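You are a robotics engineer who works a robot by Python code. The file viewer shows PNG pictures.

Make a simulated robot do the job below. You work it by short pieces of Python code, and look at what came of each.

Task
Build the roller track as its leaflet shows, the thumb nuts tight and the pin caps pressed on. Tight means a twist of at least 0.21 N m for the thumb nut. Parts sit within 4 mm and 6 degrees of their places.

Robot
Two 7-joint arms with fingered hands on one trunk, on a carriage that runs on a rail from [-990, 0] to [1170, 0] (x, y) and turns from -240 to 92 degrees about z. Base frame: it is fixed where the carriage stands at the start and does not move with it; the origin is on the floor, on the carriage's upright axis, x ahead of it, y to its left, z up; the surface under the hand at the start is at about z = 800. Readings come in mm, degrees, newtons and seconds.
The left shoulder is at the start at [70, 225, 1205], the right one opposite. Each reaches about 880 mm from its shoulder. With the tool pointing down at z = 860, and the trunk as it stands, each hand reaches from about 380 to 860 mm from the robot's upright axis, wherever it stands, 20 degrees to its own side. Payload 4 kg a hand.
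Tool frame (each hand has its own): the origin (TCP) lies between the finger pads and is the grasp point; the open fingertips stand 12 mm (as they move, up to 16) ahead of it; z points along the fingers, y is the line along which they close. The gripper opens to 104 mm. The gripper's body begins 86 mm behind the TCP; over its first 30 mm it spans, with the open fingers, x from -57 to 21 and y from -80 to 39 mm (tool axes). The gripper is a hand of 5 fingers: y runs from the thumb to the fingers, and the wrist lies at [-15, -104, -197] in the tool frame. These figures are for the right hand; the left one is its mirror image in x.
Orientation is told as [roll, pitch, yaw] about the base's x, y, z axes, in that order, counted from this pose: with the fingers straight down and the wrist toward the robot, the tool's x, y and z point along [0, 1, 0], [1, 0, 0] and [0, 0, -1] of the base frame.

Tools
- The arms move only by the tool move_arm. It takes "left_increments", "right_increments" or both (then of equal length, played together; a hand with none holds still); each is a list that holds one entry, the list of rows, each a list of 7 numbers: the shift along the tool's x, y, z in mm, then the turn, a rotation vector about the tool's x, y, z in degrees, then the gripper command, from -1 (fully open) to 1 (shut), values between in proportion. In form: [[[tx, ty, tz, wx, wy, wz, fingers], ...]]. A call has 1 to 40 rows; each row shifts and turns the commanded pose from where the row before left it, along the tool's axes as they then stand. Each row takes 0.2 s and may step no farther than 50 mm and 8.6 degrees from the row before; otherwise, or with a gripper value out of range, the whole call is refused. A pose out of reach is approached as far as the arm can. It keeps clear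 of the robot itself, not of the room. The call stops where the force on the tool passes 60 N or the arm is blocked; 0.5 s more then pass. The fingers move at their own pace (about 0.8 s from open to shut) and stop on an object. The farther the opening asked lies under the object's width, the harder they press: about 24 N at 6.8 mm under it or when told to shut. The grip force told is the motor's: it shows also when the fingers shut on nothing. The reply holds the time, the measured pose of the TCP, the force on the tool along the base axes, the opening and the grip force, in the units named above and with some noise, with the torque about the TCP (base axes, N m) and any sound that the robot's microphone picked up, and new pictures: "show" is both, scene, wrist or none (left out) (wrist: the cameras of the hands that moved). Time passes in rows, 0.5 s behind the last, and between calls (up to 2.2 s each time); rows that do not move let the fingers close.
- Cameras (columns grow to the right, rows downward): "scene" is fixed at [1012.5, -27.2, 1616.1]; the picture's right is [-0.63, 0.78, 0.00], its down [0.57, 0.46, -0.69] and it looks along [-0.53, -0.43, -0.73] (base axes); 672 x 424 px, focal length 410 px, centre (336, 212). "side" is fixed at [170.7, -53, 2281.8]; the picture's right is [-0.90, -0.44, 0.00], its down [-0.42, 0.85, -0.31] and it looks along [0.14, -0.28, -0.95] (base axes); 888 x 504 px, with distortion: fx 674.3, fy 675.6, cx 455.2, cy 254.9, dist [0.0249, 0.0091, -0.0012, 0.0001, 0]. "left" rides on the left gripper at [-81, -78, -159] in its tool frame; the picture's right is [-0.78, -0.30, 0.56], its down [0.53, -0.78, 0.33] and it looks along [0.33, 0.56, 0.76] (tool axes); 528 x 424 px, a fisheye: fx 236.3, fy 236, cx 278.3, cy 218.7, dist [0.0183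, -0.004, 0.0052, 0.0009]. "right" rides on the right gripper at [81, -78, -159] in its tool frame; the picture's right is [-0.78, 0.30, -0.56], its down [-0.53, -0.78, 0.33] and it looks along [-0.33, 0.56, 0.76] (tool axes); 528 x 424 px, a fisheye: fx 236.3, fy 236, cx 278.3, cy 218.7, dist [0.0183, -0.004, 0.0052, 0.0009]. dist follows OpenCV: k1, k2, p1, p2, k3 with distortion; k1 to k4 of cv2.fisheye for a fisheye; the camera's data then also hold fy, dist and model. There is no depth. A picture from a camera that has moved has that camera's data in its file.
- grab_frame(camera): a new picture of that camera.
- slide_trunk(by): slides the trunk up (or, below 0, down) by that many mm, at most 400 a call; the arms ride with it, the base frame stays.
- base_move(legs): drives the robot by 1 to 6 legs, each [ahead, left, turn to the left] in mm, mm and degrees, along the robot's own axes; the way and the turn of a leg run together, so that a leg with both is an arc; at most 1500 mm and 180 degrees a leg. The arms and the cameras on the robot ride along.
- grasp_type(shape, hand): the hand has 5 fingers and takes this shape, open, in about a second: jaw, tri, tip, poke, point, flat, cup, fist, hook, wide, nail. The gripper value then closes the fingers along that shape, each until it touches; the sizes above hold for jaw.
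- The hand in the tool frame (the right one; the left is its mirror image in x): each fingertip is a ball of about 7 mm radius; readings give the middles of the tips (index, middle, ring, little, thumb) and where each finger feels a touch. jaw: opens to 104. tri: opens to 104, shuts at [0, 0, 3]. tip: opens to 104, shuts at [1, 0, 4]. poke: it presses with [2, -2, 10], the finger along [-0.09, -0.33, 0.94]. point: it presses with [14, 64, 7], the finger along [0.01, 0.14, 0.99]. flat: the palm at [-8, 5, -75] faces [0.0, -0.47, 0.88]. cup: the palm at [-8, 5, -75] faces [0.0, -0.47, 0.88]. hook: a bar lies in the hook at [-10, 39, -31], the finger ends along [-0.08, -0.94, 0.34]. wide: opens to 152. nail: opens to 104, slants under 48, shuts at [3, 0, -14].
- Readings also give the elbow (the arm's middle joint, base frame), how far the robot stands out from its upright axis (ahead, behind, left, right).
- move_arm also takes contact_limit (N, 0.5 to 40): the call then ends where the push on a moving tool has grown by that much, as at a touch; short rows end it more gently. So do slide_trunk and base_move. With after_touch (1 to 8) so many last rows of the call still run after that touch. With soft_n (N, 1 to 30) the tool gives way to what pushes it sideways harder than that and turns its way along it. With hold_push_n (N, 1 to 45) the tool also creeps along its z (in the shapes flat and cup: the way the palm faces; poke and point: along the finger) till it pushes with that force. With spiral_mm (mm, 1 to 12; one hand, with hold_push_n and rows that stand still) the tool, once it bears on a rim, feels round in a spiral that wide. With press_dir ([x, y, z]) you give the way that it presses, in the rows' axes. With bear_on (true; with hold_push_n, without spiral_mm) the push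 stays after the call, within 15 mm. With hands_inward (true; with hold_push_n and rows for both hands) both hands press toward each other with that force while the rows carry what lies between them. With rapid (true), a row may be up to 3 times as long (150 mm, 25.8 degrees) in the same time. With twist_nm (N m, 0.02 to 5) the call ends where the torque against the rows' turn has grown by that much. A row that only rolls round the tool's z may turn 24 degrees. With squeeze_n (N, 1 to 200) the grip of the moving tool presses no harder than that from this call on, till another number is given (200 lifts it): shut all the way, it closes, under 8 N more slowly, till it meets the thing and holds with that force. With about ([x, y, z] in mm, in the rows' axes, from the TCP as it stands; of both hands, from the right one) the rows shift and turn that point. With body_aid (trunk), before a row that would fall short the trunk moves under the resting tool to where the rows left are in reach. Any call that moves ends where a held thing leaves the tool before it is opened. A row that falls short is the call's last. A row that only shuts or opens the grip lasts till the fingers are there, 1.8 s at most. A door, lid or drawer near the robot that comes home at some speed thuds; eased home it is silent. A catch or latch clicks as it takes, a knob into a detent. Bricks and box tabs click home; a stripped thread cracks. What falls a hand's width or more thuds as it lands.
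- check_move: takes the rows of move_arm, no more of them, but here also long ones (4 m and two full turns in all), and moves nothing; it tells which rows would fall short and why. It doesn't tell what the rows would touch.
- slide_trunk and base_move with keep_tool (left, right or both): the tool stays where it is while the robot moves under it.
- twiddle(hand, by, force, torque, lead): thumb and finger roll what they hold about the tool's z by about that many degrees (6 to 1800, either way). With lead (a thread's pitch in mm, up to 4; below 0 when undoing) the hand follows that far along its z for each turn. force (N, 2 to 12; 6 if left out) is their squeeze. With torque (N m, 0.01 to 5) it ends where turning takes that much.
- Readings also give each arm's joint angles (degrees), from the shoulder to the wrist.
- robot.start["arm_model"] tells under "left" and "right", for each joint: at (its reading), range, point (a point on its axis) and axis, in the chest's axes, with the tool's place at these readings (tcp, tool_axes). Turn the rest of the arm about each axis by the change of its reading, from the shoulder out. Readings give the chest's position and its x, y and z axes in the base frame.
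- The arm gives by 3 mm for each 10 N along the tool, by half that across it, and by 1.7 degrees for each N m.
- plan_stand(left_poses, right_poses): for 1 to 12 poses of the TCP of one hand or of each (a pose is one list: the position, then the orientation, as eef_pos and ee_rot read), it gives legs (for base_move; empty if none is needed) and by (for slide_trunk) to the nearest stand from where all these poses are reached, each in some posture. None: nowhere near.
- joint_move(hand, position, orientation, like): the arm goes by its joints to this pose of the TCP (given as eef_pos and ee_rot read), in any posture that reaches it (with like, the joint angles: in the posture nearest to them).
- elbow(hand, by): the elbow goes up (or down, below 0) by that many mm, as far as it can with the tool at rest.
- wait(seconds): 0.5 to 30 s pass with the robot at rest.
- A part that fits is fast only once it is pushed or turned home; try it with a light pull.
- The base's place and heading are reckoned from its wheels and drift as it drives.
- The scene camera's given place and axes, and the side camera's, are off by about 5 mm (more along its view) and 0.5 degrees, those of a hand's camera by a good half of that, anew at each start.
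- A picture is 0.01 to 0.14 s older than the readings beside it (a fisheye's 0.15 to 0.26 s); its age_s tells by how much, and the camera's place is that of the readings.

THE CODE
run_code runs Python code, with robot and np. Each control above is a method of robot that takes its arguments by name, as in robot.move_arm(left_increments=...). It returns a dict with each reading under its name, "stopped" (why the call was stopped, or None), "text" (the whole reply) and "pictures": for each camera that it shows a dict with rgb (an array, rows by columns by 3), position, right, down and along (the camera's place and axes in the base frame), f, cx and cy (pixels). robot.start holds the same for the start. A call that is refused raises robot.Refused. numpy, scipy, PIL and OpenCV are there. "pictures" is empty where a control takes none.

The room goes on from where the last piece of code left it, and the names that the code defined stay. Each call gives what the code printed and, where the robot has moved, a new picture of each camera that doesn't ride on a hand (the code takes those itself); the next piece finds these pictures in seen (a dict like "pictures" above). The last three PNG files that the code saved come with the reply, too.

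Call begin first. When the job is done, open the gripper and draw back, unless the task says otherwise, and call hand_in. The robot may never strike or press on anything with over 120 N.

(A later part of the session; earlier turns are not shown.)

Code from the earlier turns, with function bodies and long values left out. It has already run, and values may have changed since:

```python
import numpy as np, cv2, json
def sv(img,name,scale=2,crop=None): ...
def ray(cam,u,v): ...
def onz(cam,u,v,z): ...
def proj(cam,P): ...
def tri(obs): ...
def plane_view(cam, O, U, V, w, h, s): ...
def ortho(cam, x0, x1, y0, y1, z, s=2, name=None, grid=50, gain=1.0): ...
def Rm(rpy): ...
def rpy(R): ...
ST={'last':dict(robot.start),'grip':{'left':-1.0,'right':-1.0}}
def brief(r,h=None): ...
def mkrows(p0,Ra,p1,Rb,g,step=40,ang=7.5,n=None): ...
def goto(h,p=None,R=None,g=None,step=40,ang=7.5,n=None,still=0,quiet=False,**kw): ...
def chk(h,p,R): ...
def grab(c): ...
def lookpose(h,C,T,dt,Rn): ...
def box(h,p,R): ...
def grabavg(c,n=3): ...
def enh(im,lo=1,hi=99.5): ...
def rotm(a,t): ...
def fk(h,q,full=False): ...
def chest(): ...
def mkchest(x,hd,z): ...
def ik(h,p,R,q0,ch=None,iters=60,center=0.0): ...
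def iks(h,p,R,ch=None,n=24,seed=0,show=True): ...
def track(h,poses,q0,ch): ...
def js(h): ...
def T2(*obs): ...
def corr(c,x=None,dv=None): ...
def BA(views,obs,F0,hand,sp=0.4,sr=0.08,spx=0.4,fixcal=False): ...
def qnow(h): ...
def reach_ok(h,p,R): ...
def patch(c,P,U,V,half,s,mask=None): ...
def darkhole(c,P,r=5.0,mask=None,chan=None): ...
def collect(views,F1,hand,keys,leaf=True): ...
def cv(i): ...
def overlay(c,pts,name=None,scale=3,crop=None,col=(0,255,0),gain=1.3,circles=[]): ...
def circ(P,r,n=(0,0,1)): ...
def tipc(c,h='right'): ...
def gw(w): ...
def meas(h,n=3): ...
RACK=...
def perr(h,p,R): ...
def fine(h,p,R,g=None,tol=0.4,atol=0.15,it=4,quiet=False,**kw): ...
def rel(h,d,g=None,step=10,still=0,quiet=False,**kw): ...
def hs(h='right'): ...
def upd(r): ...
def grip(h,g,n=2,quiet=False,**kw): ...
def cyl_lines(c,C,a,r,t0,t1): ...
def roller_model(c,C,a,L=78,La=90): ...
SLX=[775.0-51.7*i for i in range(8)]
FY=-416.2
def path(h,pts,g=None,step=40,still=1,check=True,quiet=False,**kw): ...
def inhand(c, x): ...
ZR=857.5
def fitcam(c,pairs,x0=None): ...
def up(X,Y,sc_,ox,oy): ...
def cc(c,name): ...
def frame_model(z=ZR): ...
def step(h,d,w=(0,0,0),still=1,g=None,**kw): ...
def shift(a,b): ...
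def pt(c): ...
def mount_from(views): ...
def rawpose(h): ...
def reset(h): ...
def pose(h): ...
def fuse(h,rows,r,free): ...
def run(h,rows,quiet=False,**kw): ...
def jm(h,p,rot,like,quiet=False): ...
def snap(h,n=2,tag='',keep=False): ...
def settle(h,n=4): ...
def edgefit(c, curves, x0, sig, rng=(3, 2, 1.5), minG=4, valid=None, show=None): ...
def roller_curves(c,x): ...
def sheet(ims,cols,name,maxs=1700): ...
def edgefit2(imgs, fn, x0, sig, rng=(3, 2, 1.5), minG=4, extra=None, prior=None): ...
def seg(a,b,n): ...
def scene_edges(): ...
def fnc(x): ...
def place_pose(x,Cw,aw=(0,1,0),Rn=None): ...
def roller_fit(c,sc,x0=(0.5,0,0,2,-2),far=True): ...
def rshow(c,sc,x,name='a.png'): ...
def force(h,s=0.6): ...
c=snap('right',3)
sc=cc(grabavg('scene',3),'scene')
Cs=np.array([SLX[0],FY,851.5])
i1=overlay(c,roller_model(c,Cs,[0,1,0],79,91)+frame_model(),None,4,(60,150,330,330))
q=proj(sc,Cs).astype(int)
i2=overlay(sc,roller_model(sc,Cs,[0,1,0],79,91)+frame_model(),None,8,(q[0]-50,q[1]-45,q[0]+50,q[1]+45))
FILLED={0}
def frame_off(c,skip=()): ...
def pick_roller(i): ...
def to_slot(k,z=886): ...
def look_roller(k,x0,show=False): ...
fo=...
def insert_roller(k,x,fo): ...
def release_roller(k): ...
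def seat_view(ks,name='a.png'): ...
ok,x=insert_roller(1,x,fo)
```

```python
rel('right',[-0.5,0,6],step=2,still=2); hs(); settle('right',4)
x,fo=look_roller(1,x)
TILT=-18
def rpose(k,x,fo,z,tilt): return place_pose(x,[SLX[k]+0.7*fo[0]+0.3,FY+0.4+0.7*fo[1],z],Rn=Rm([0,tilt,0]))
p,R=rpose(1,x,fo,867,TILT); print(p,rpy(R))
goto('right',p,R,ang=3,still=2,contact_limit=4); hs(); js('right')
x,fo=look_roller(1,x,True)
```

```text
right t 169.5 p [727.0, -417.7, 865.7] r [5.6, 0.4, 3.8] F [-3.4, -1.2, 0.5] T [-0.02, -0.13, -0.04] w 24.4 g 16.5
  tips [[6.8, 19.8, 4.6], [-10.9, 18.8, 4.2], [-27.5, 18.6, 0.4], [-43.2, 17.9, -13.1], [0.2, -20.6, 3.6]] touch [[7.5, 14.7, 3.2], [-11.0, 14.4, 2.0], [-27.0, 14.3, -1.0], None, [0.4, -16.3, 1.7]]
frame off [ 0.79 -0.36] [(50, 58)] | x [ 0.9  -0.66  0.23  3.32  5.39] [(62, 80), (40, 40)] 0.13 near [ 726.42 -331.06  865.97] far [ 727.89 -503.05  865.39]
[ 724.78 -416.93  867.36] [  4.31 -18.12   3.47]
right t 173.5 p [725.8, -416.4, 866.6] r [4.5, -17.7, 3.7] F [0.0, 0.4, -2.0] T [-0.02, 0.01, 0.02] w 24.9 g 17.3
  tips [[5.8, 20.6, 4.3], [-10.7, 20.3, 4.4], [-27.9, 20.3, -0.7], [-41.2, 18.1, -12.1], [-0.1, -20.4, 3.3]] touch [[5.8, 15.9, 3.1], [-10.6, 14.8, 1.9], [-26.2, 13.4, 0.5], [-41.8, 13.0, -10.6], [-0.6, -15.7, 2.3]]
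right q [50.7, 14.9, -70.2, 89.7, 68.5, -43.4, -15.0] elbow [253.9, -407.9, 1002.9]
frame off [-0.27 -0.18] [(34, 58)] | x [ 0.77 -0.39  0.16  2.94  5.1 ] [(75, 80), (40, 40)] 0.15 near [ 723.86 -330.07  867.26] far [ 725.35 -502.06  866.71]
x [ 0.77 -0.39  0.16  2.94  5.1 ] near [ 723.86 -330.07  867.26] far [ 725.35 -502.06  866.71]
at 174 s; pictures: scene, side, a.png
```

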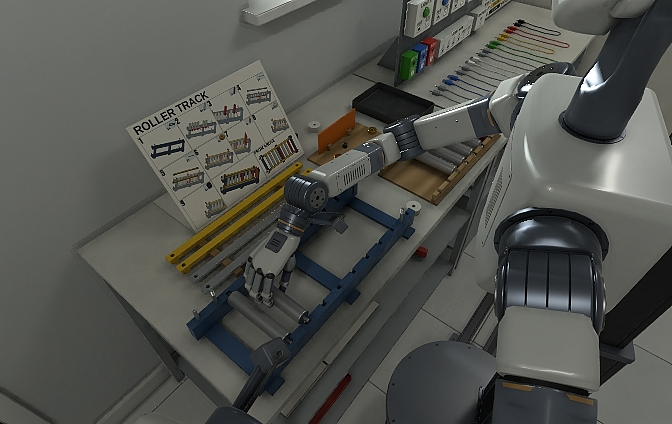

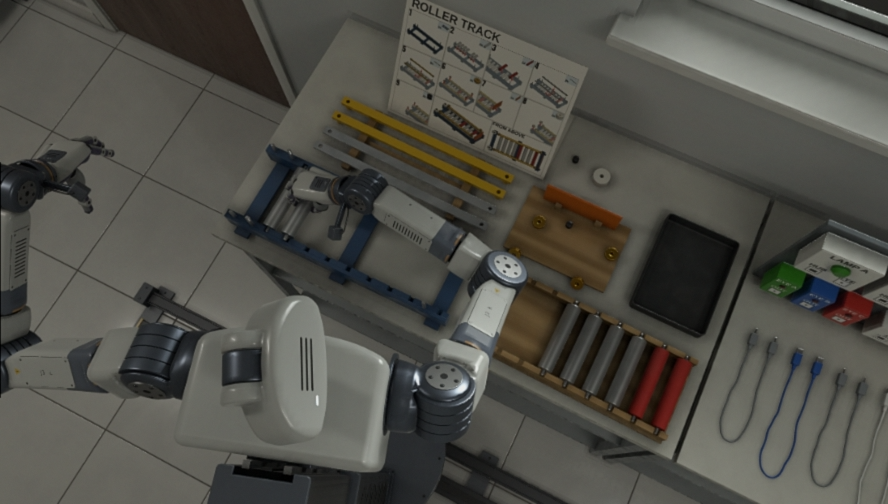

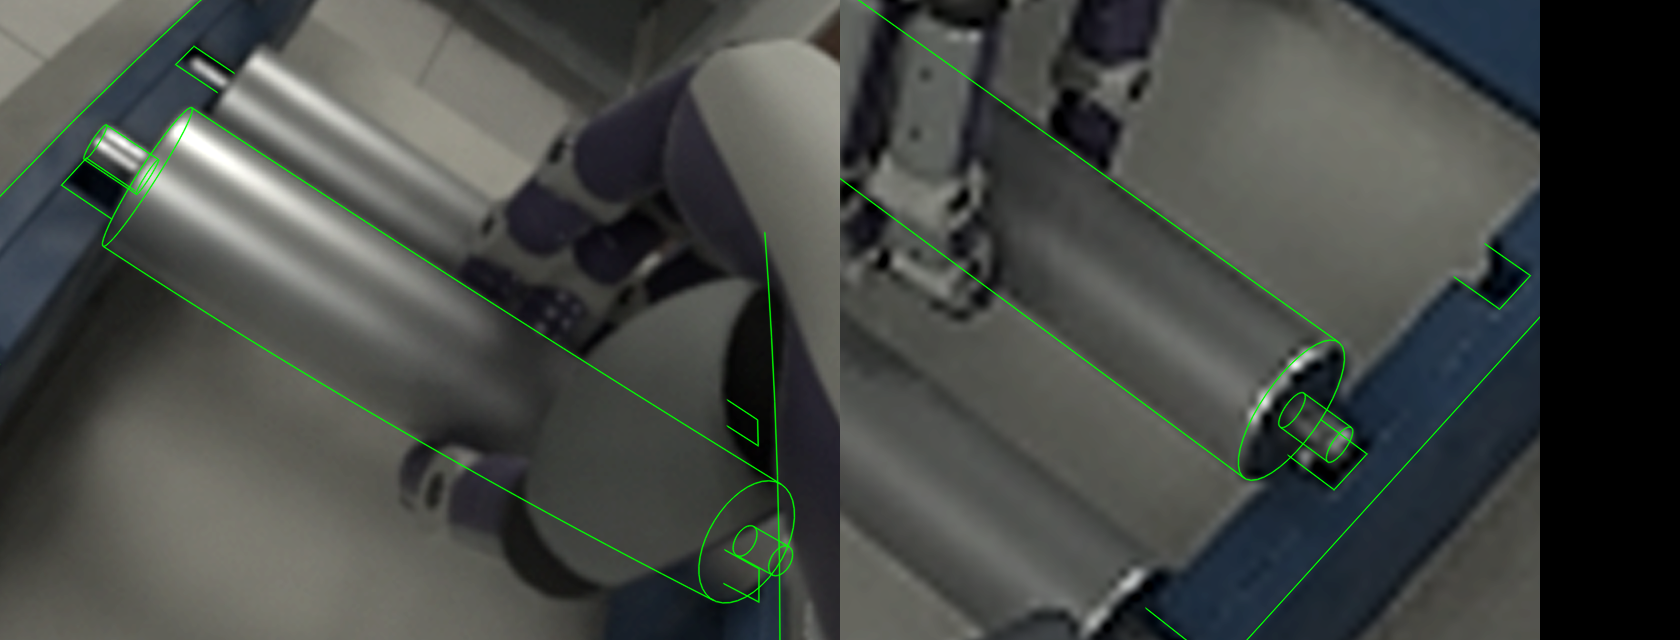

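```python
def rcenter(x): p,R=pose('right'); return inhand(dict(tcp=p,R=R),x)
def seat_roller(k,x,fo,tilt,tries=2,zok=854.5):
    for tr in range(tries):
        C,a=rcenter(x)
        p,R=rpose(k,x,fo,C[2]+(1 if tr else 0),tilt); goto('right',p,R,still=1,quiet=True)
        p,R=rpose(k,x,fo,847,tilt); r=goto('right',p,R,step=1.5,contact_limit=5); hs()
        x,fo=look_roller(k,x); C,a=rcenter(x)
        if C[2]<zok and abs(a[2])<0.045: return True,x
        if np.linalg.norm(r['right_force'][:2])>3: break
    return False,x
ok,x=seat_roller(1,x,fo,-18); print(ok)
if ok: release_roller(1); seat_view([0,1]); js('right')
```

```text
right t 177.8 p [724.9, -416.0, 852.6] r [4.1, -18.0, 2.9] F [-0.5, -0.4, 1.3] T [0.03, -0.02, 0.05] w 25.1 g 17.0
  STOPPED: stopped in row 14 (right hand): the force on the tool changed by as much as was asked; the commanded pose now lies on the row's line, as far along as the tool got
  tips [[6.5, 20.4, 4.5], [-10.7, 20.3, 4.4], [-27.9, 20.3, -0.7], [-42.0, 18.7, -11.2], [-0.1, -20.4, 3.3]] touch [[6.9, 15.9, 2.6], [-11.3, 15.2, 3.2], [-27.3, 14.6, 0.0], [-41.6, 12.6, -10.6], [0.0, -14.5, 2.5]]
frame off [0.28 0.73] [(29, 58)] | x [ 0.93 -0.25 -0.26  2.49  4.62] [(59, 80), (31, 40)] 0.1 near [ 723.95 -329.11  853.24] far [ 725.08 -501.11  852.43]
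True
right t 178.9 p [724.8, -416.0, 852.7] r [4.3, -18.0, 3.0] F [-1.1, 0.3, 0.1] T [-0.01, -0.01, -0.06] w 34.0 g 0.1
  tips [[6.9, 23.0, 4.0], [-10.3, 23.8, 3.6], [-28.3, 24.0, 0.1], [-42.2, 22.1, -13.1], [-0.2, -24.2, 2.9]] touch [None, [-11.9, 43.0, -0.8], None, None, None]
right q [56.7, 15.4, -66.0, 96.9, 67.8, -51.1, -5.9] elbow [253.5, -429.5, 1031.4]
at 182 s; pictures: scene, side, a.png
```

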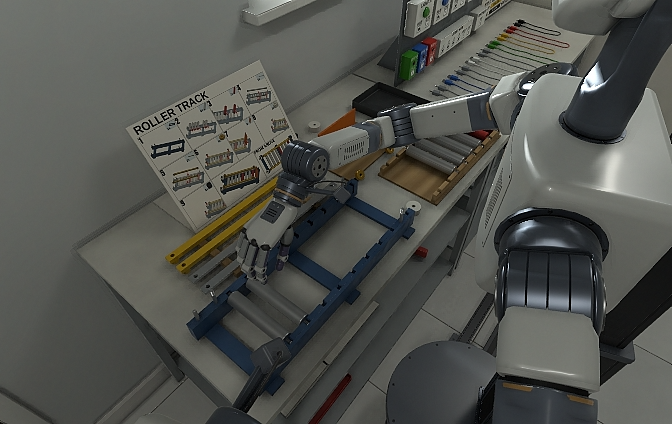

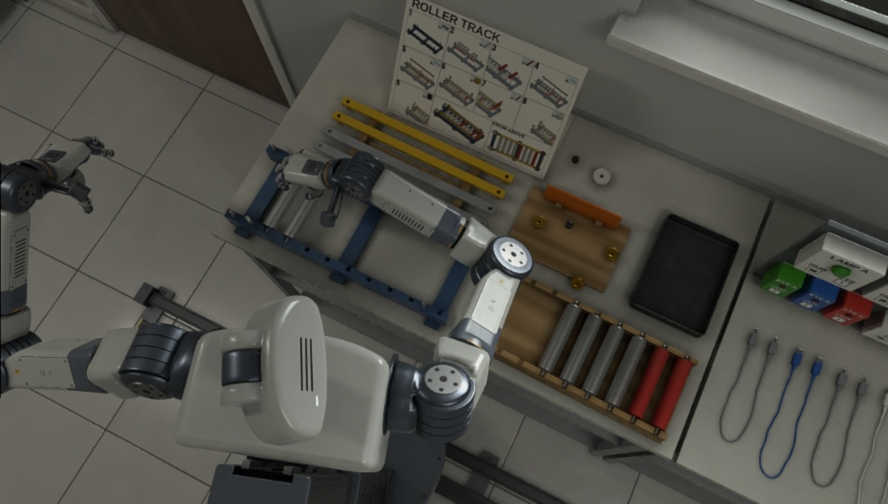

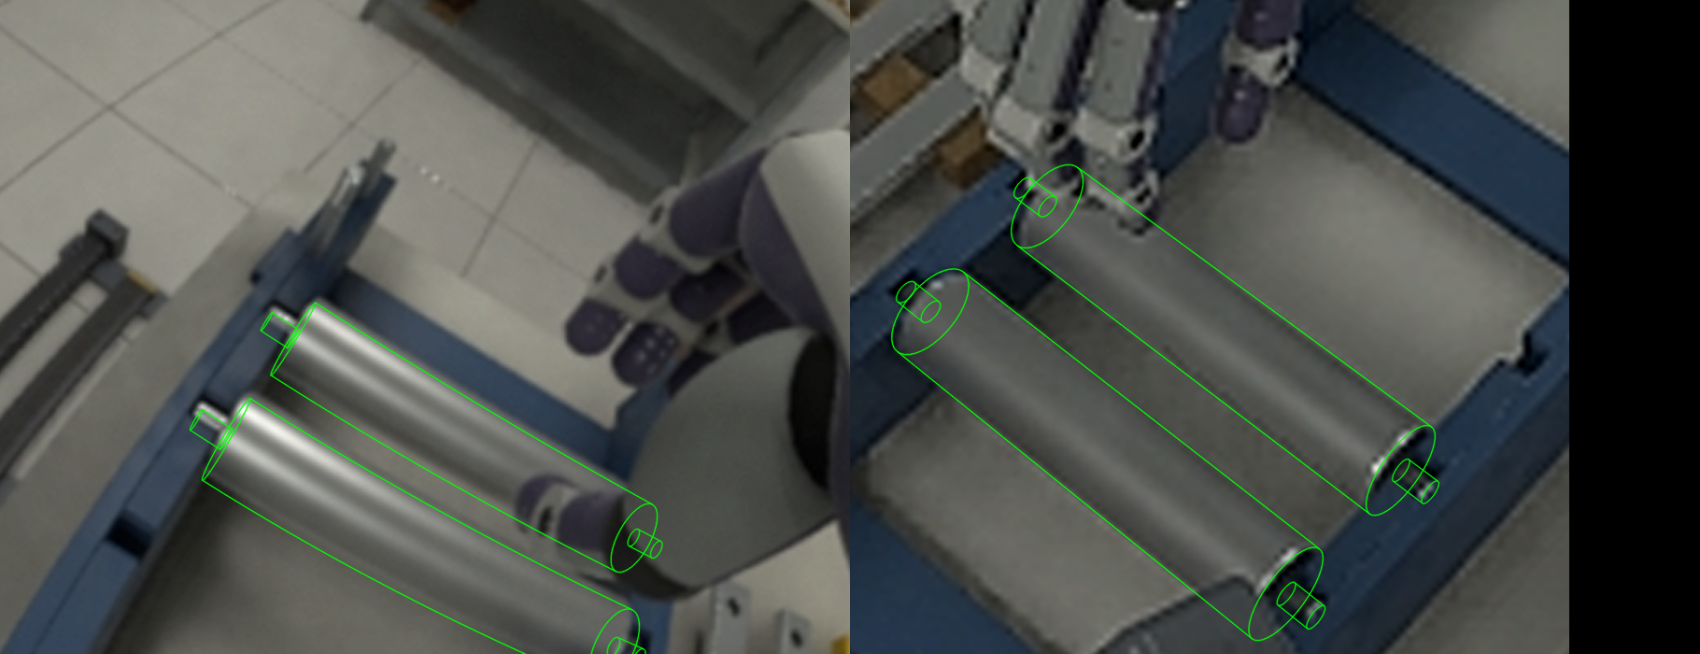

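```python
def to_slot(k,tilt,z=888):
    p0,_=pose('right')
    r=path('right',[([p0[0],-425,950],[0,0,0]),([min(450,SLX[k]),-435,950],[0,0,2]),([SLX[k],FY,950],[0,tilt/2,3]),([SLX[k],FY,z],[0,tilt,3])],step=32,still=2); js('right')
    return r
def do_roller(i,k,tilt,pick=True):
    if pick:
        if not pick_roller(i): print('pick failed'); return False,None,None
    if to_slot(k,tilt) is None: return False,None,None
    x,fo=look_roller(k,[0.8,-0.6,0,3,1])
    p,R=rpose(k,x,fo,877,tilt); goto('right',p,R,step=6,still=1,quiet=True)
    x,fo=look_roller(k,x); p,R=rpose(k,x,fo,876,tilt); goto('right',p,R,still=1,quiet=True)
    p,R=rpose(k,x,fo,865,tilt); r=goto('right',p,R,step=2,still=1,contact_limit=3)
    x,fo=look_roller(k,x)
    ok,x=seat_roller(k,x,fo,tilt)
    if ok: release_roller(k); js('right')
    else: look_roller(k,x,True)
    return ok,x,fo
goto('right',[700,-430,950],[0,0,0],quiet=True)
ok,x,fo=do_roller(2,2,-21); print(ok)
if ok: seat_view([1,2])
```

```text
right q [48.1, 108.1, -86.8, 112.3, 137.2, -45.8, -99.2] elbow [-95.9, -178.9, 1260.4]
right t 191.1 p [91.1, -401.1, 831.4] r [0.0, 0.2, -1.3] F [0.2, 0.2, -0.6] T [0.03, 0.0, 0.02] w 37.3 g 0.1
  tips [[6.2, 25.9, 4.2], [-10.7, 24.5, 3.3], [-28.0, 26.2, -0.2], [-43.1, 27.8, -12.1], [-0.1, -25.8, 3.1]] touch None
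right t 192.7 p [90.9, -401.2, 831.0] r [0.0, 0.2, -1.1] F [0.1, -0.9, 0.7] T [0.0, 0.04, 0.07] w 23.2 g 18.1
  tips [[5.3, 18.6, 4.1], [-11.4, 18.1, 3.8], [-26.4, 19.7, 0.6], [-43.3, 16.2, -12.7], [1.0, -22.3, 2.7]] touch [[5.7, 14.5, 3.0], [-10.9, 14.0, 4.1], [-26.7, 14.7, 0.5], None, [1.2, -17.2, 2.1]]
right t 195.8 p [90.0, -401.1, 952.3] r [0.3, -0.4, -1.2] F [-1.1, 0.2, -2.0] T [-0.02, 0.01, 0.0] w 24.9 g 17.8
  tips [[5.3, 18.6, 4.1], [-11.4, 18.1, 3.8], [-27.3, 19.2, 0.5], [-43.3, 16.2, -12.7], [1.0, -22.3, 2.7]] touch [[5.5, 14.7, 2.7], [-11.5, 13.9, 4.0], [-27.1, 13.9, 0.2], None, [1.6, -17.5, 1.8]]
right t 200.8 p [672.5, -417.4, 887.7] r [-0.1, -21.3, 3.0] F [-0.2, 0.5, -1.7] T [-0.01, 0.02, 0.0] w 24.4 g 16.2
right q [47.3, 25.5, -67.9, 103.8, 62.1, -41.0, -10.5] elbow [187.7, -402.3, 995.9]
frame off [0.92 0.04] [(33, 72)] | x [ 0.19 -1.46 -0.98  2.6  -0.4 ] [(44, 80), (40, 40)] 0.11 near [ 669.66 -331.22  889.98] far [ 671.75 -503.17  886.25]
frame off [-0.57  0.61] [(34, 72)] | x [ 0.5  -1.64 -0.6   2.67 -0.82] [(42, 80), (40, 40)] 0.11 near [ 671.25 -329.43  878.38] far [ 671.37 -501.42  876.88]
right t 204.2 p [672.3, -416.5, 864.8] r [-1.9, -21.0, 2.8] F [-0.1, 0.5, -2.4] T [0.02, 0.0, 0.05] w 23.2 g 15.4
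frame off [-0.54 -0.24] [(30, 72)] | x [-1.09 -1.7   1.25  2.94  0.65] [(66, 80), (40, 40)] 0.13 near [ 673.13 -331.2   861.31] far [ 670.71 -503.14  865.17]
right t 207.7 p [673.5, -414.9, 854.9] r [-0.3, -20.8, 2.9] F [0.1, 0.6, -0.1] T [-0.05, 0.01, 0.03] w 24.7 g 15.6
  STOPPED: stopped in row 11 (right hand): the force on the tool changed by as much as was asked; the commanded pose now lies on the row's line, as far along as the tool got
  tips [[6.2, 18.5, 3.7], [-11.4, 18.1, 3.8], [-27.8, 18.6, 0.9], [-42.8, 15.2, -12.2], [0.3, -21.7, 3.1]] touch [[5.2, 14.8, 2.5], [-11.5, 14.7, 3.3], [-26.5, 13.4, -0.1], None, [-0.2, -16.5, 2.6]]
frame off [-0.03  0.57] [(28, 72)] | x [-1.   -2.2   0.83  2.16  0.08] [(72, 80), (24, 40)] 0.2 near [ 670.67 -330.    853.97] far [ 672.92 -501.98  852.72]
right t 209.0 p [672.7, -413.8, 853.3] r [-0.3, -20.8, 3.0] F [-1.0, 0.3, -0.1] T [0.01, -0.02, 0.01] w 33.0 g 0.1
  tips [[6.0, 23.4, 4.3], [-11.3, 23.9, 3.4], [-28.1, 25.1, -0.7], [-41.5, 26.9, -12.6], [1.2, -24.9, 2.8]] touch None
right q [53.2, 25.4, -65.3, 109.1, 62.8, -48.1, -3.4] elbow [193.7, -423.1, 1026.1]
True
at 212 s; pictures: scene, side, a.png
```

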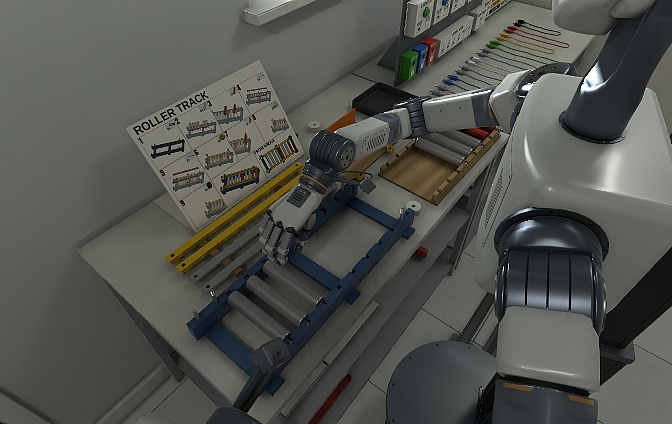

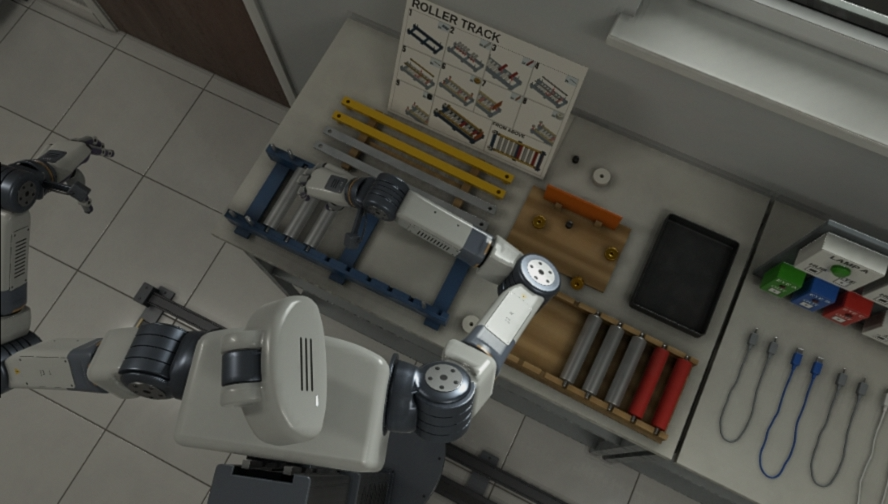

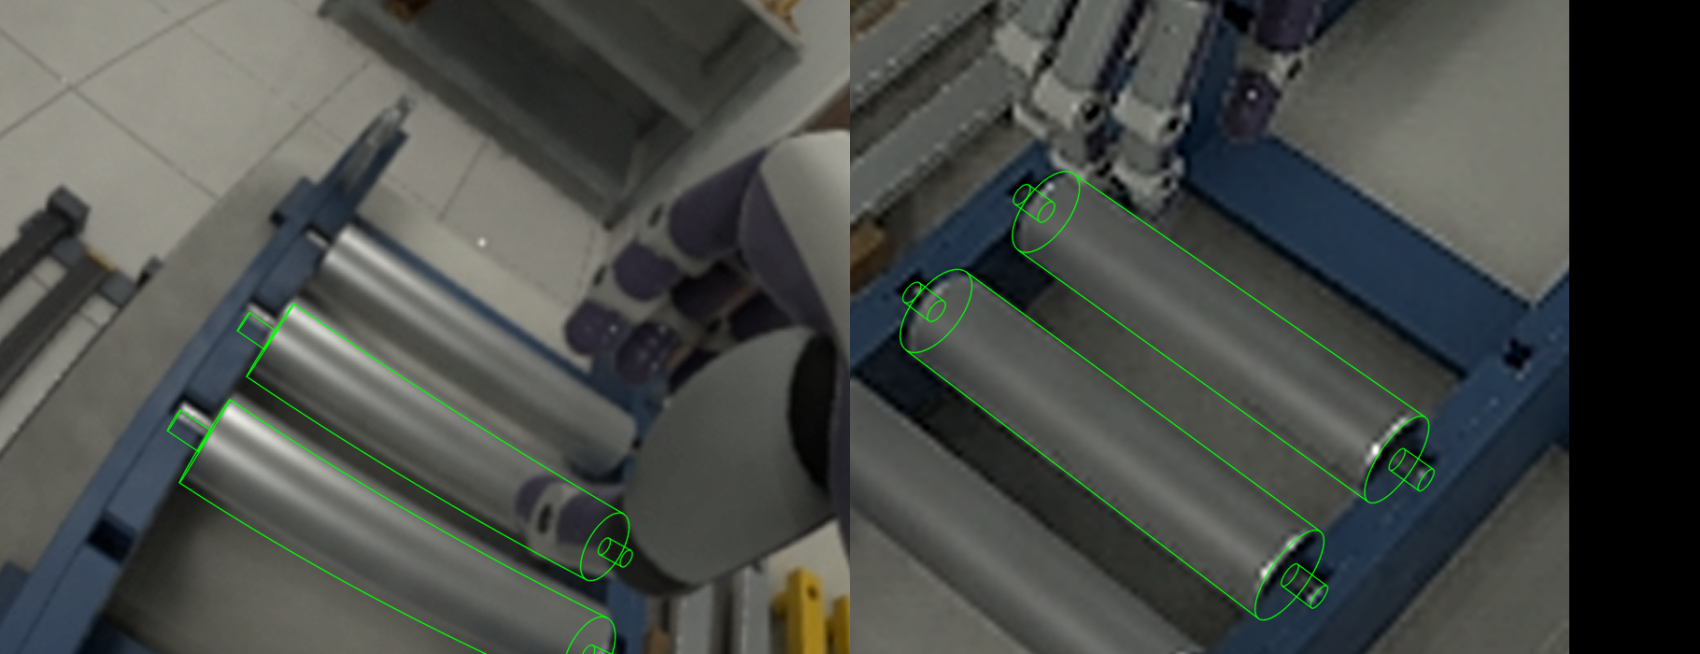

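```python
goto('right',[650,-430,950],[0,0,0],quiet=True)
ok,x,fo=do_roller(3,3,-21); print(ok)
if ok: seat_view([2,3])
```

```text
right q [51.2, 109.5, -91.3, 105.1, 141.6, -51.4, -107.9] elbow [-97.5, -166.7, 1266.8]
right t 221.7 p [38.4, -402.4, 830.6] r [-0.1, 0.2, -1.2] F [2.0, 0.3, 1.0] T [0.04, 0.02, -0.02] w 35.2 g 0.0
  tips [[6.5, 26.1, 4.9], [-10.9, 24.8, 3.7], [-27.7, 26.7, 1.0], [-42.6, 27.7, -12.3], [0.7, -25.4, 3.0]] touch [None, None, None, None, [0.8, -38.7, -6.3]]
right t 223.3 p [38.1, -402.1, 829.3] r [-0.2, 0.0, -1.0] F [0.4, 1.1, 0.1] T [-0.09, -0.01, 0.15] w 23.9 g 15.5
  tips [[6.0, 18.3, 4.1], [-11.2, 18.6, 3.8], [-27.2, 19.4, -0.3], [-42.8, 17.9, -11.9], [-0.2, -20.6, 3.1]] touch [[6.7, 15.2, 2.3], [-11.6, 14.6, 2.1], [-27.1, 15.2, 0.4], [-43.6, 11.8, -9.7], [-0.1, -15.8, 1.7]]
right t 226.1 p [38.6, -400.6, 949.4] r [-0.1, 0.0, -1.3] F [0.4, 0.2, -1.9] T [-0.04, 0.0, 0.02] w 24.8 g 17.1
  tips [[4.7, 20.3, 4.4], [-11.2, 19.9, 4.1], [-28.4, 20.3, 0.0], [-42.8, 16.1, -11.6], [0.4, -21.3, 3.7]] touch [[6.2, 15.2, 2.9], [-11.3, 15.0, 1.8], [-26.8, 14.1, -0.5], [-42.6, 10.4, -9.7], [-0.5, -16.3, 2.3]]
right t 231.4 p [619.7, -419.6, 889.0] r [0.2, -21.3, 2.5] F [-0.4, -0.1, -1.9] T [0.0, 0.0, 0.03] w 24.4 g 18.0
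right q [44.6, 33.9, -65.7, 110.0, 65.9, -40.3, -13.6] elbow [139.1, -391.8, 1006.2]
frame off [-0.47  0.69] [(33, 72)] | x [ 1.76 -0.59 -2.27  3.11 -1.36] [(63, 80), (39, 40)] 0.06 near [ 617.85 -331.7   894.61] far [ 618.69 -503.53  887.03]
frame off [-0.18  0.57] [(37, 72)] | x [ 0.42 -0.49 -1.11  3.14 -2.25] [(62, 80), (40, 40)] 0.13 near [ 619.35 -330.16  877.55] far [ 620.55 -502.14  875.08]
right t 234.7 p [620.6, -416.9, 865.3] r [-3.4, -20.7, 3.4] F [-0.3, 0.2, -2.3] T [0.0, -0.01, 0.02] w 24.5 g 16.2
frame off [-0.06  0.07] [(28, 72)] | x [ 0.46 -0.45 -1.13  2.68 -1.54] [(67, 80), (39, 40)] 0.08 near [ 619.74 -329.64  864.09] far [ 620.29 -501.62  866.55]
right t 238.6 p [621.4, -414.7, 848.7] r [-2.6, -20.9, 3.1] F [0.1, 0.4, 1.0] T [-0.02, 0.0, 0.05] w 24.2 g 19.4
  STOPPED: stopped in row 13 (right hand): the force on the tool changed by as much as was asked; the commanded pose now lies on the row's line, as far along as the tool got
  tips [[5.7, 20.6, 4.4], [-11.0, 19.3, 3.2], [-28.0, 20.2, 0.0], [-42.5, 16.3, -12.0], [0.1, -19.5, 2.9]] touch [[5.6, 15.8, 1.5], [-11.3, 15.7, 3.3], [-27.3, 14.9, -0.3], [-41.6, 11.7, -10.3], [0.1, -14.8, 2.0]]
frame off [-0.05  1.03] [(20, 72)] | x [ 0.24 -0.45 -2.18  2.59 -1.92] [(59, 80), (25, 40)] 0.12 near [ 619.53 -328.43  850.99] far [ 620.85 -500.42  850.13]
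right t 239.9 p [621.4, -414.8, 848.4] r [-2.5, -20.9, 3.0] F [-0.3, -0.5, 0.3] T [0.01, -0.01, -0.01] w 34.3 g 0.0
  tips [[6.2, 24.2, 3.6], [-11.8, 25.3, 4.3], [-28.5, 24.1, 0.4], [-42.9, 26.3, -12.0], [0.3, -25.0, 3.6]] touch None
right q [49.1, 33.5, -62.3, 116.6, 62.6, -47.8, -5.2] elbow [141.4, -407.7, 1020.2]
True
at 243 s; pictures: scene, side, a.png
```

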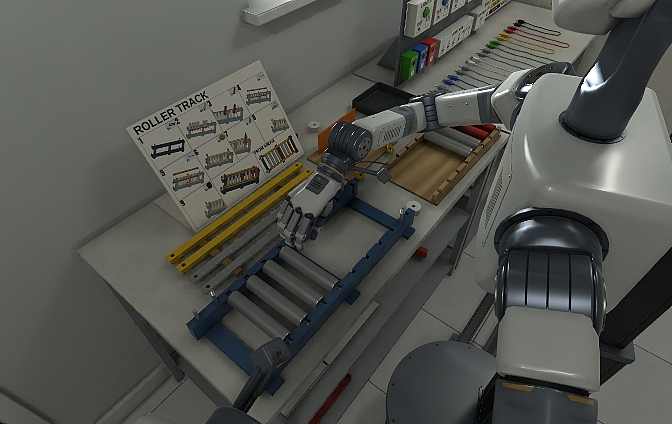

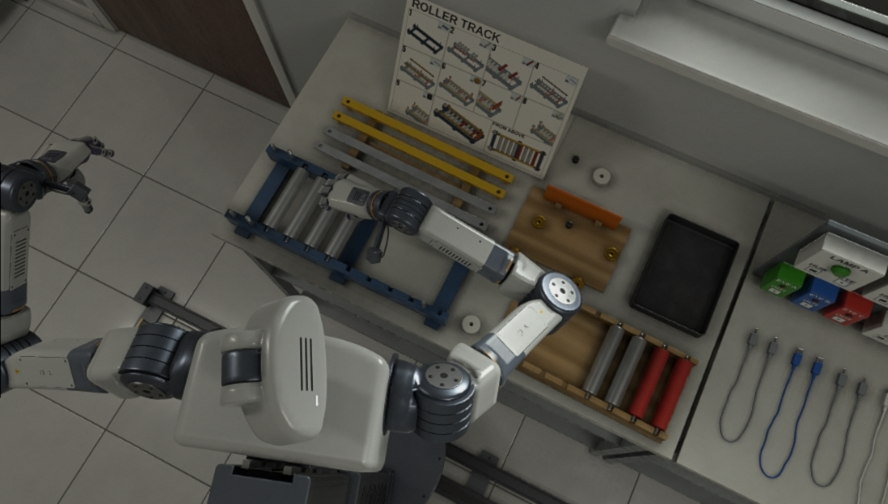

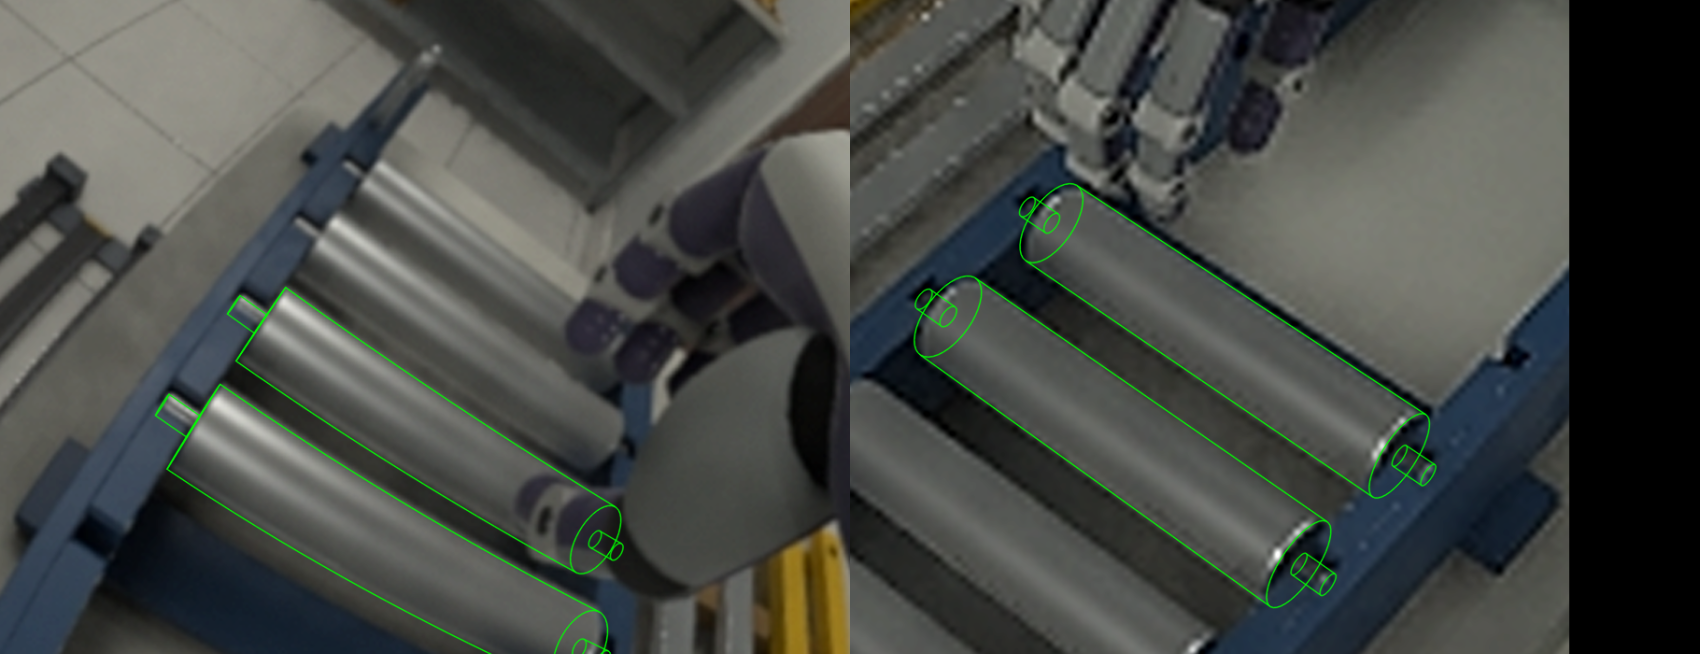

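```python
goto('right',[600,-430,950],[0,0,0],quiet=True)
ok,x,fo=do_roller(4,6,0); print(ok)
if ok: seat_view([3,6])
```

```text
right q [53.1, 110.0, -95.2, 95.9, 146.1, -58.2, -117.2] elbow [-95.7, -162.1, 1266.7]
right t 252.9 p [-14.7, -399.7, 833.2] r [0.2, 0.0, -1.7] F [1.5, -0.2, 0.1] T [-0.03, 0.01, -0.04] w 37.0 g 0.0
  tips [[5.7, 25.2, 4.5], [-11.4, 26.4, 3.7], [-27.7, 25.8, 0.0], [-42.5, 28.4, -11.8], [-0.7, -26.1, 3.1]] touch [None, None, None, None, [0.0, -38.6, -4.6]]
right t 254.6 p [-14.1, -399.0, 831.3] r [-0.1, 0.5, -1.4] F [0.1, 0.6, -0.5] T [-0.01, -0.02, 0.15] w 24.3 g 17.3
  tips [[6.5, 19.8, 4.4], [-11.4, 20.0, 4.1], [-28.0, 19.7, 0.9], [-42.9, 16.8, -11.9], [1.1, -21.5, 1.9]] touch [[6.1, 15.4, 3.1], [-11.7, 15.3, 4.0], [-26.5, 15.2, 0.3], None, [1.5, -15.5, 2.2]]
right t 257.7 p [-11.9, -400.3, 952.0] r [0.0, 0.3, -1.6] F [-0.6, -0.1, -2.1] T [-0.01, 0.02, 0.0] w 25.0 g 17.8
  tips [[6.5, 19.8, 4.4], [-11.4, 20.0, 4.1], [-28.8, 18.8, 1.2], [-42.9, 16.8, -11.9], [0.5, -21.7, 3.6]] touch [[5.9, 15.3, 2.6], [-9.9, 13.9, 3.9], [-28.1, 14.0, 1.2], None, [0.7, -16.9, 2.4]]
right t 261.9 p [466.6, -418.4, 886.0] r [0.0, 0.3, 2.9] F [-0.5, 0.5, -1.8] T [-0.01, -0.05, 0.01] w 24.8 g 16.8
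right q [47.5, 51.3, -64.6, 123.1, 70.6, -59.4, -11.5] elbow [49.4, -379.8, 1061.4]
frame off [-0.42 -1.14] [(28, 30)] | x [ 1.74 -0.55  2.41  2.49  0.95] [(50, 80), (40, 40)] 0.17 near [ 465.04 -330.41  882.43] far [ 466.39 -502.38  885.3 ]
frame off [ 1.38 -0.23] [(29, 30)] | x [ 2.17 -0.48  1.89  3.53  0.75] [(54, 80), (39, 40)] 0.22 near [ 465.72 -330.17  878.03] far [ 462.84 -502.15  877.59]
right t 264.8 p [465.6, -419.6, 867.9] r [0.8, 0.1, 3.3] F [-0.1, 0.0, -1.7] T [0.02, -0.02, 0.0] w 25.1 g 18.6
frame off [0.38 0.2 ] [(25, 30)] | x [ 0.03 -0.31  2.05  2.65  0.42] [(66, 80), (29, 40)] 0.15 near [ 464.86 -332.47  865.58] far [ 467.33 -504.45  864.57]
right t 268.4 p [465.5, -415.8, 853.4] r [0.4, -0.3, 2.6] F [-0.6, -1.1, 0.0] T [-0.04, -0.01, -0.01] w 25.2 g 18.3
  STOPPED: stopped in row 12 (right hand): the force on the tool changed by as much as was asked; the commanded pose now lies on the row's line, as far along as the tool got
  tips [[5.7, 20.7, 4.6], [-11.1, 19.3, 3.7], [-27.8, 20.0, 0.7], [-42.9, 16.8, -11.9], [0.6, -20.7, 2.9]] touch [[6.7, 15.9, 3.4], [-11.1, 15.1, 3.9], [-27.2, 15.2, 0.5], None, [1.0, -16.1, 1.9]]
frame off [0.08 0.  ] [(25, 30)] | x [-0.12 -0.43  1.49  2.    0.77] [(66, 80), (38, 40)] 0.12 near [ 464.19 -329.94  851.37] far [ 465.98 -501.92  852.45]
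right t 269.6 p [465.2, -415.7, 853.4] r [0.4, -0.3, 2.6] F [0.2, 0.1, 0.0] T [0.0, -0.01, -0.02] w 34.0 g 0.1
  tips [[6.1, 24.0, 3.6], [-11.1, 24.2, 4.0], [-28.7, 23.4, 0.3], [-42.7, 26.7, -12.3], [0.8, -24.6, 2.8]] touch None
right q [53.6, 52.4, -59.5, 127.4, 78.1, -66.0, -7.7] elbow [48.1, -390.9, 1087.2]
True
at 272 s; pictures: scene, side, a.png
```

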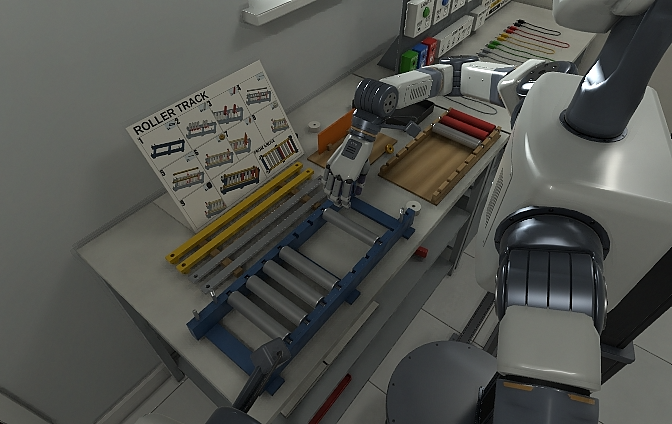

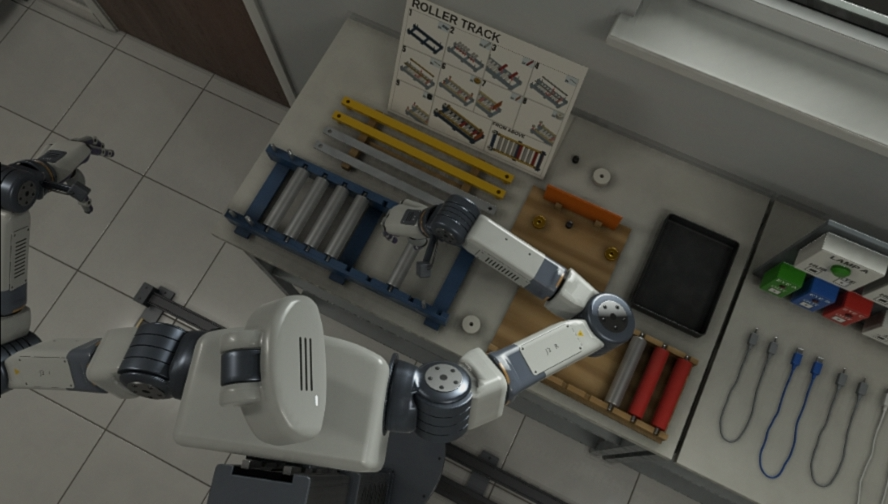

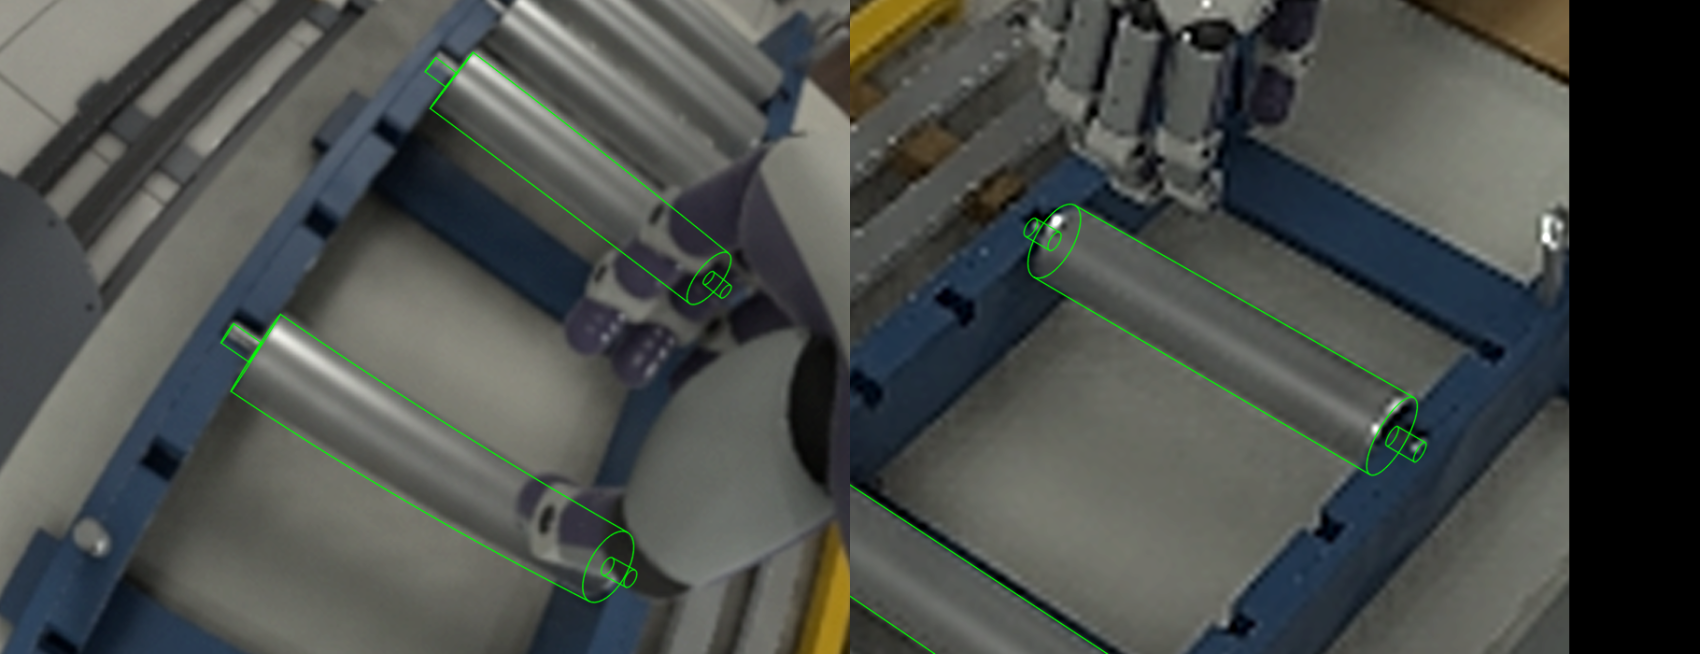

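```python
ok,x,fo=do_roller(5,5,2); print(ok)
if ok: seat_view([6,5])
```

```text
right q [53.3, 109.0, -95.9, 86.0, 148.3, -65.3, -122.7] elbow [-96.8, -168.7, 1261.1]
right t 280.6 p [-63.9, -398.1, 830.7] r [0.2, -0.1, -1.4] F [1.2, 0.4, 0.5] T [-0.03, 0.06, 0.02] w 37.1 g 0.0
  tips [[5.9, 25.3, 4.1], [-11.0, 26.5, 4.6], [-28.0, 26.4, -0.2], [-42.5, 28.1, -12.3], [-0.3, -26.0, 2.6]] touch [None, None, None, None, [0.0, -37.4, -4.7]]
right t 282.0 p [-65.7, -397.8, 829.8] r [0.2, -0.1, -1.4] F [-1.9, 0.3, 0.4] T [0.0, 0.01, 0.09] w 23.4 g 17.4
  tips [[6.1, 18.4, 3.8], [-11.1, 19.9, 2.4], [-27.5, 19.5, -0.3], [-43.1, 17.3, -12.2], [0.1, -21.1, 3.3]] touch [[6.2, 15.2, 2.5], [-10.6, 14.3, 2.4], [-27.2, 14.7, 0.2], [-43.7, 12.0, -8.7], [0.1, -17.3, 1.9]]
right t 284.8 p [-64.8, -399.9, 949.9] r [0.4, -0.1, -1.7] F [-0.5, -1.1, -1.7] T [-0.02, 0.04, -0.03] w 24.1 g 13.6
  tips [[6.1, 18.4, 3.8], [-10.5, 19.4, 3.2], [-27.7, 18.6, 0.4], [-42.2, 15.9, -11.8], [0.2, -22.3, 2.9]] touch [[6.6, 15.2, 3.0], [-11.4, 13.9, 2.7], [-27.7, 14.0, 0.3], None, [-0.4, -17.1, 2.3]]
right t 290.2 p [516.5, -416.6, 888.6] r [-0.1, 1.6, 2.6] F [-0.3, 0.2, -2.2] T [0.02, -0.01, 0.01] w 24.2 g 15.0
right q [51.8, 41.6, -67.8, 119.0, 66.2, -63.5, -5.3] elbow [101.1, -407.6, 1048.3]
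frame off [-0.2  -0.02] [(29, 30)] | x [ 1.38 -1.49  0.6   1.83  0.39] [(71, 80), (23, 40)] 0.18 near [ 513.57 -329.27  887.22] far [ 516.29 -501.24  888.75]
frame off [-0.21  0.03] [(39, 44)] | x [-0.74 -1.13  1.09  2.06  0.85] [(71, 80), (38, 40)] 0.15 near [ 517.45 -332.71  875.68] far [ 517.26 -504.71  877.16]
right t 293.2 p [516.2, -415.1, 865.9] r [0.9, 2.3, 2.3] F [-0.8, 0.6, -2.5] T [-0.02, -0.03, 0.0] w 24.1 g 13.7
frame off [ 0.56 -0.24] [(41, 44)] | x [-0.87 -1.25  0.72  1.75  0.41] [(71, 80), (30, 40)] 0.15 near [ 515.61 -329.95  865.99] far [ 516.68 -501.94  864.67]
right t 296.9 p [518.5, -415.8, 851.9] r [0.3, 2.0, 1.8] F [-0.7, 0.2, 1.2] T [0.01, 0.01, 0.06] w 24.1 g 14.1
  STOPPED: stopped in row 13 (right hand): the force on the tool changed by as much as was asked; the commanded pose now lies on the row's line, as far along as the tool got
  tips [[6.1, 18.4, 3.8], [-10.5, 19.4, 3.2], [-27.7, 18.6, 0.4], [-42.5, 16.0, -12.0], [0.2, -22.4, 3.5]] touch [[5.7, 14.9, 3.0], [-10.1, 13.9, 2.7], [-28.0, 13.2, -0.7], [-42.4, 10.8, -9.7], [0.0, -16.9, 2.1]]
frame off [ 0.45 -1.26] [(38, 44)] | x [-0.67 -1.67  0.2   1.71 -0.28] [(63, 80), (26, 40)] 0.09 near [ 516.73 -330.52  852.53] far [ 516.96 -502.52  850.98]
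right t 298.4 p [518.5, -415.8, 851.8] r [0.3, 2.0, 1.8] F [0.2, 0.0, -0.3] T [-0.02, 0.0, -0.01] w 33.0 g 0.0
  tips [[6.4, 23.7, 4.0], [-11.0, 23.1, 4.1], [-28.3, 24.7, 0.0], [-42.5, 26.9, -11.3], [-0.4, -25.4, 3.2]] touch None
right q [57.7, 40.8, -63.5, 122.0, 72.0, -70.6, -0.5] elbow [111.9, -424.1, 1071.7]
True
at 301 s; pictures: scene, side, a.png
```

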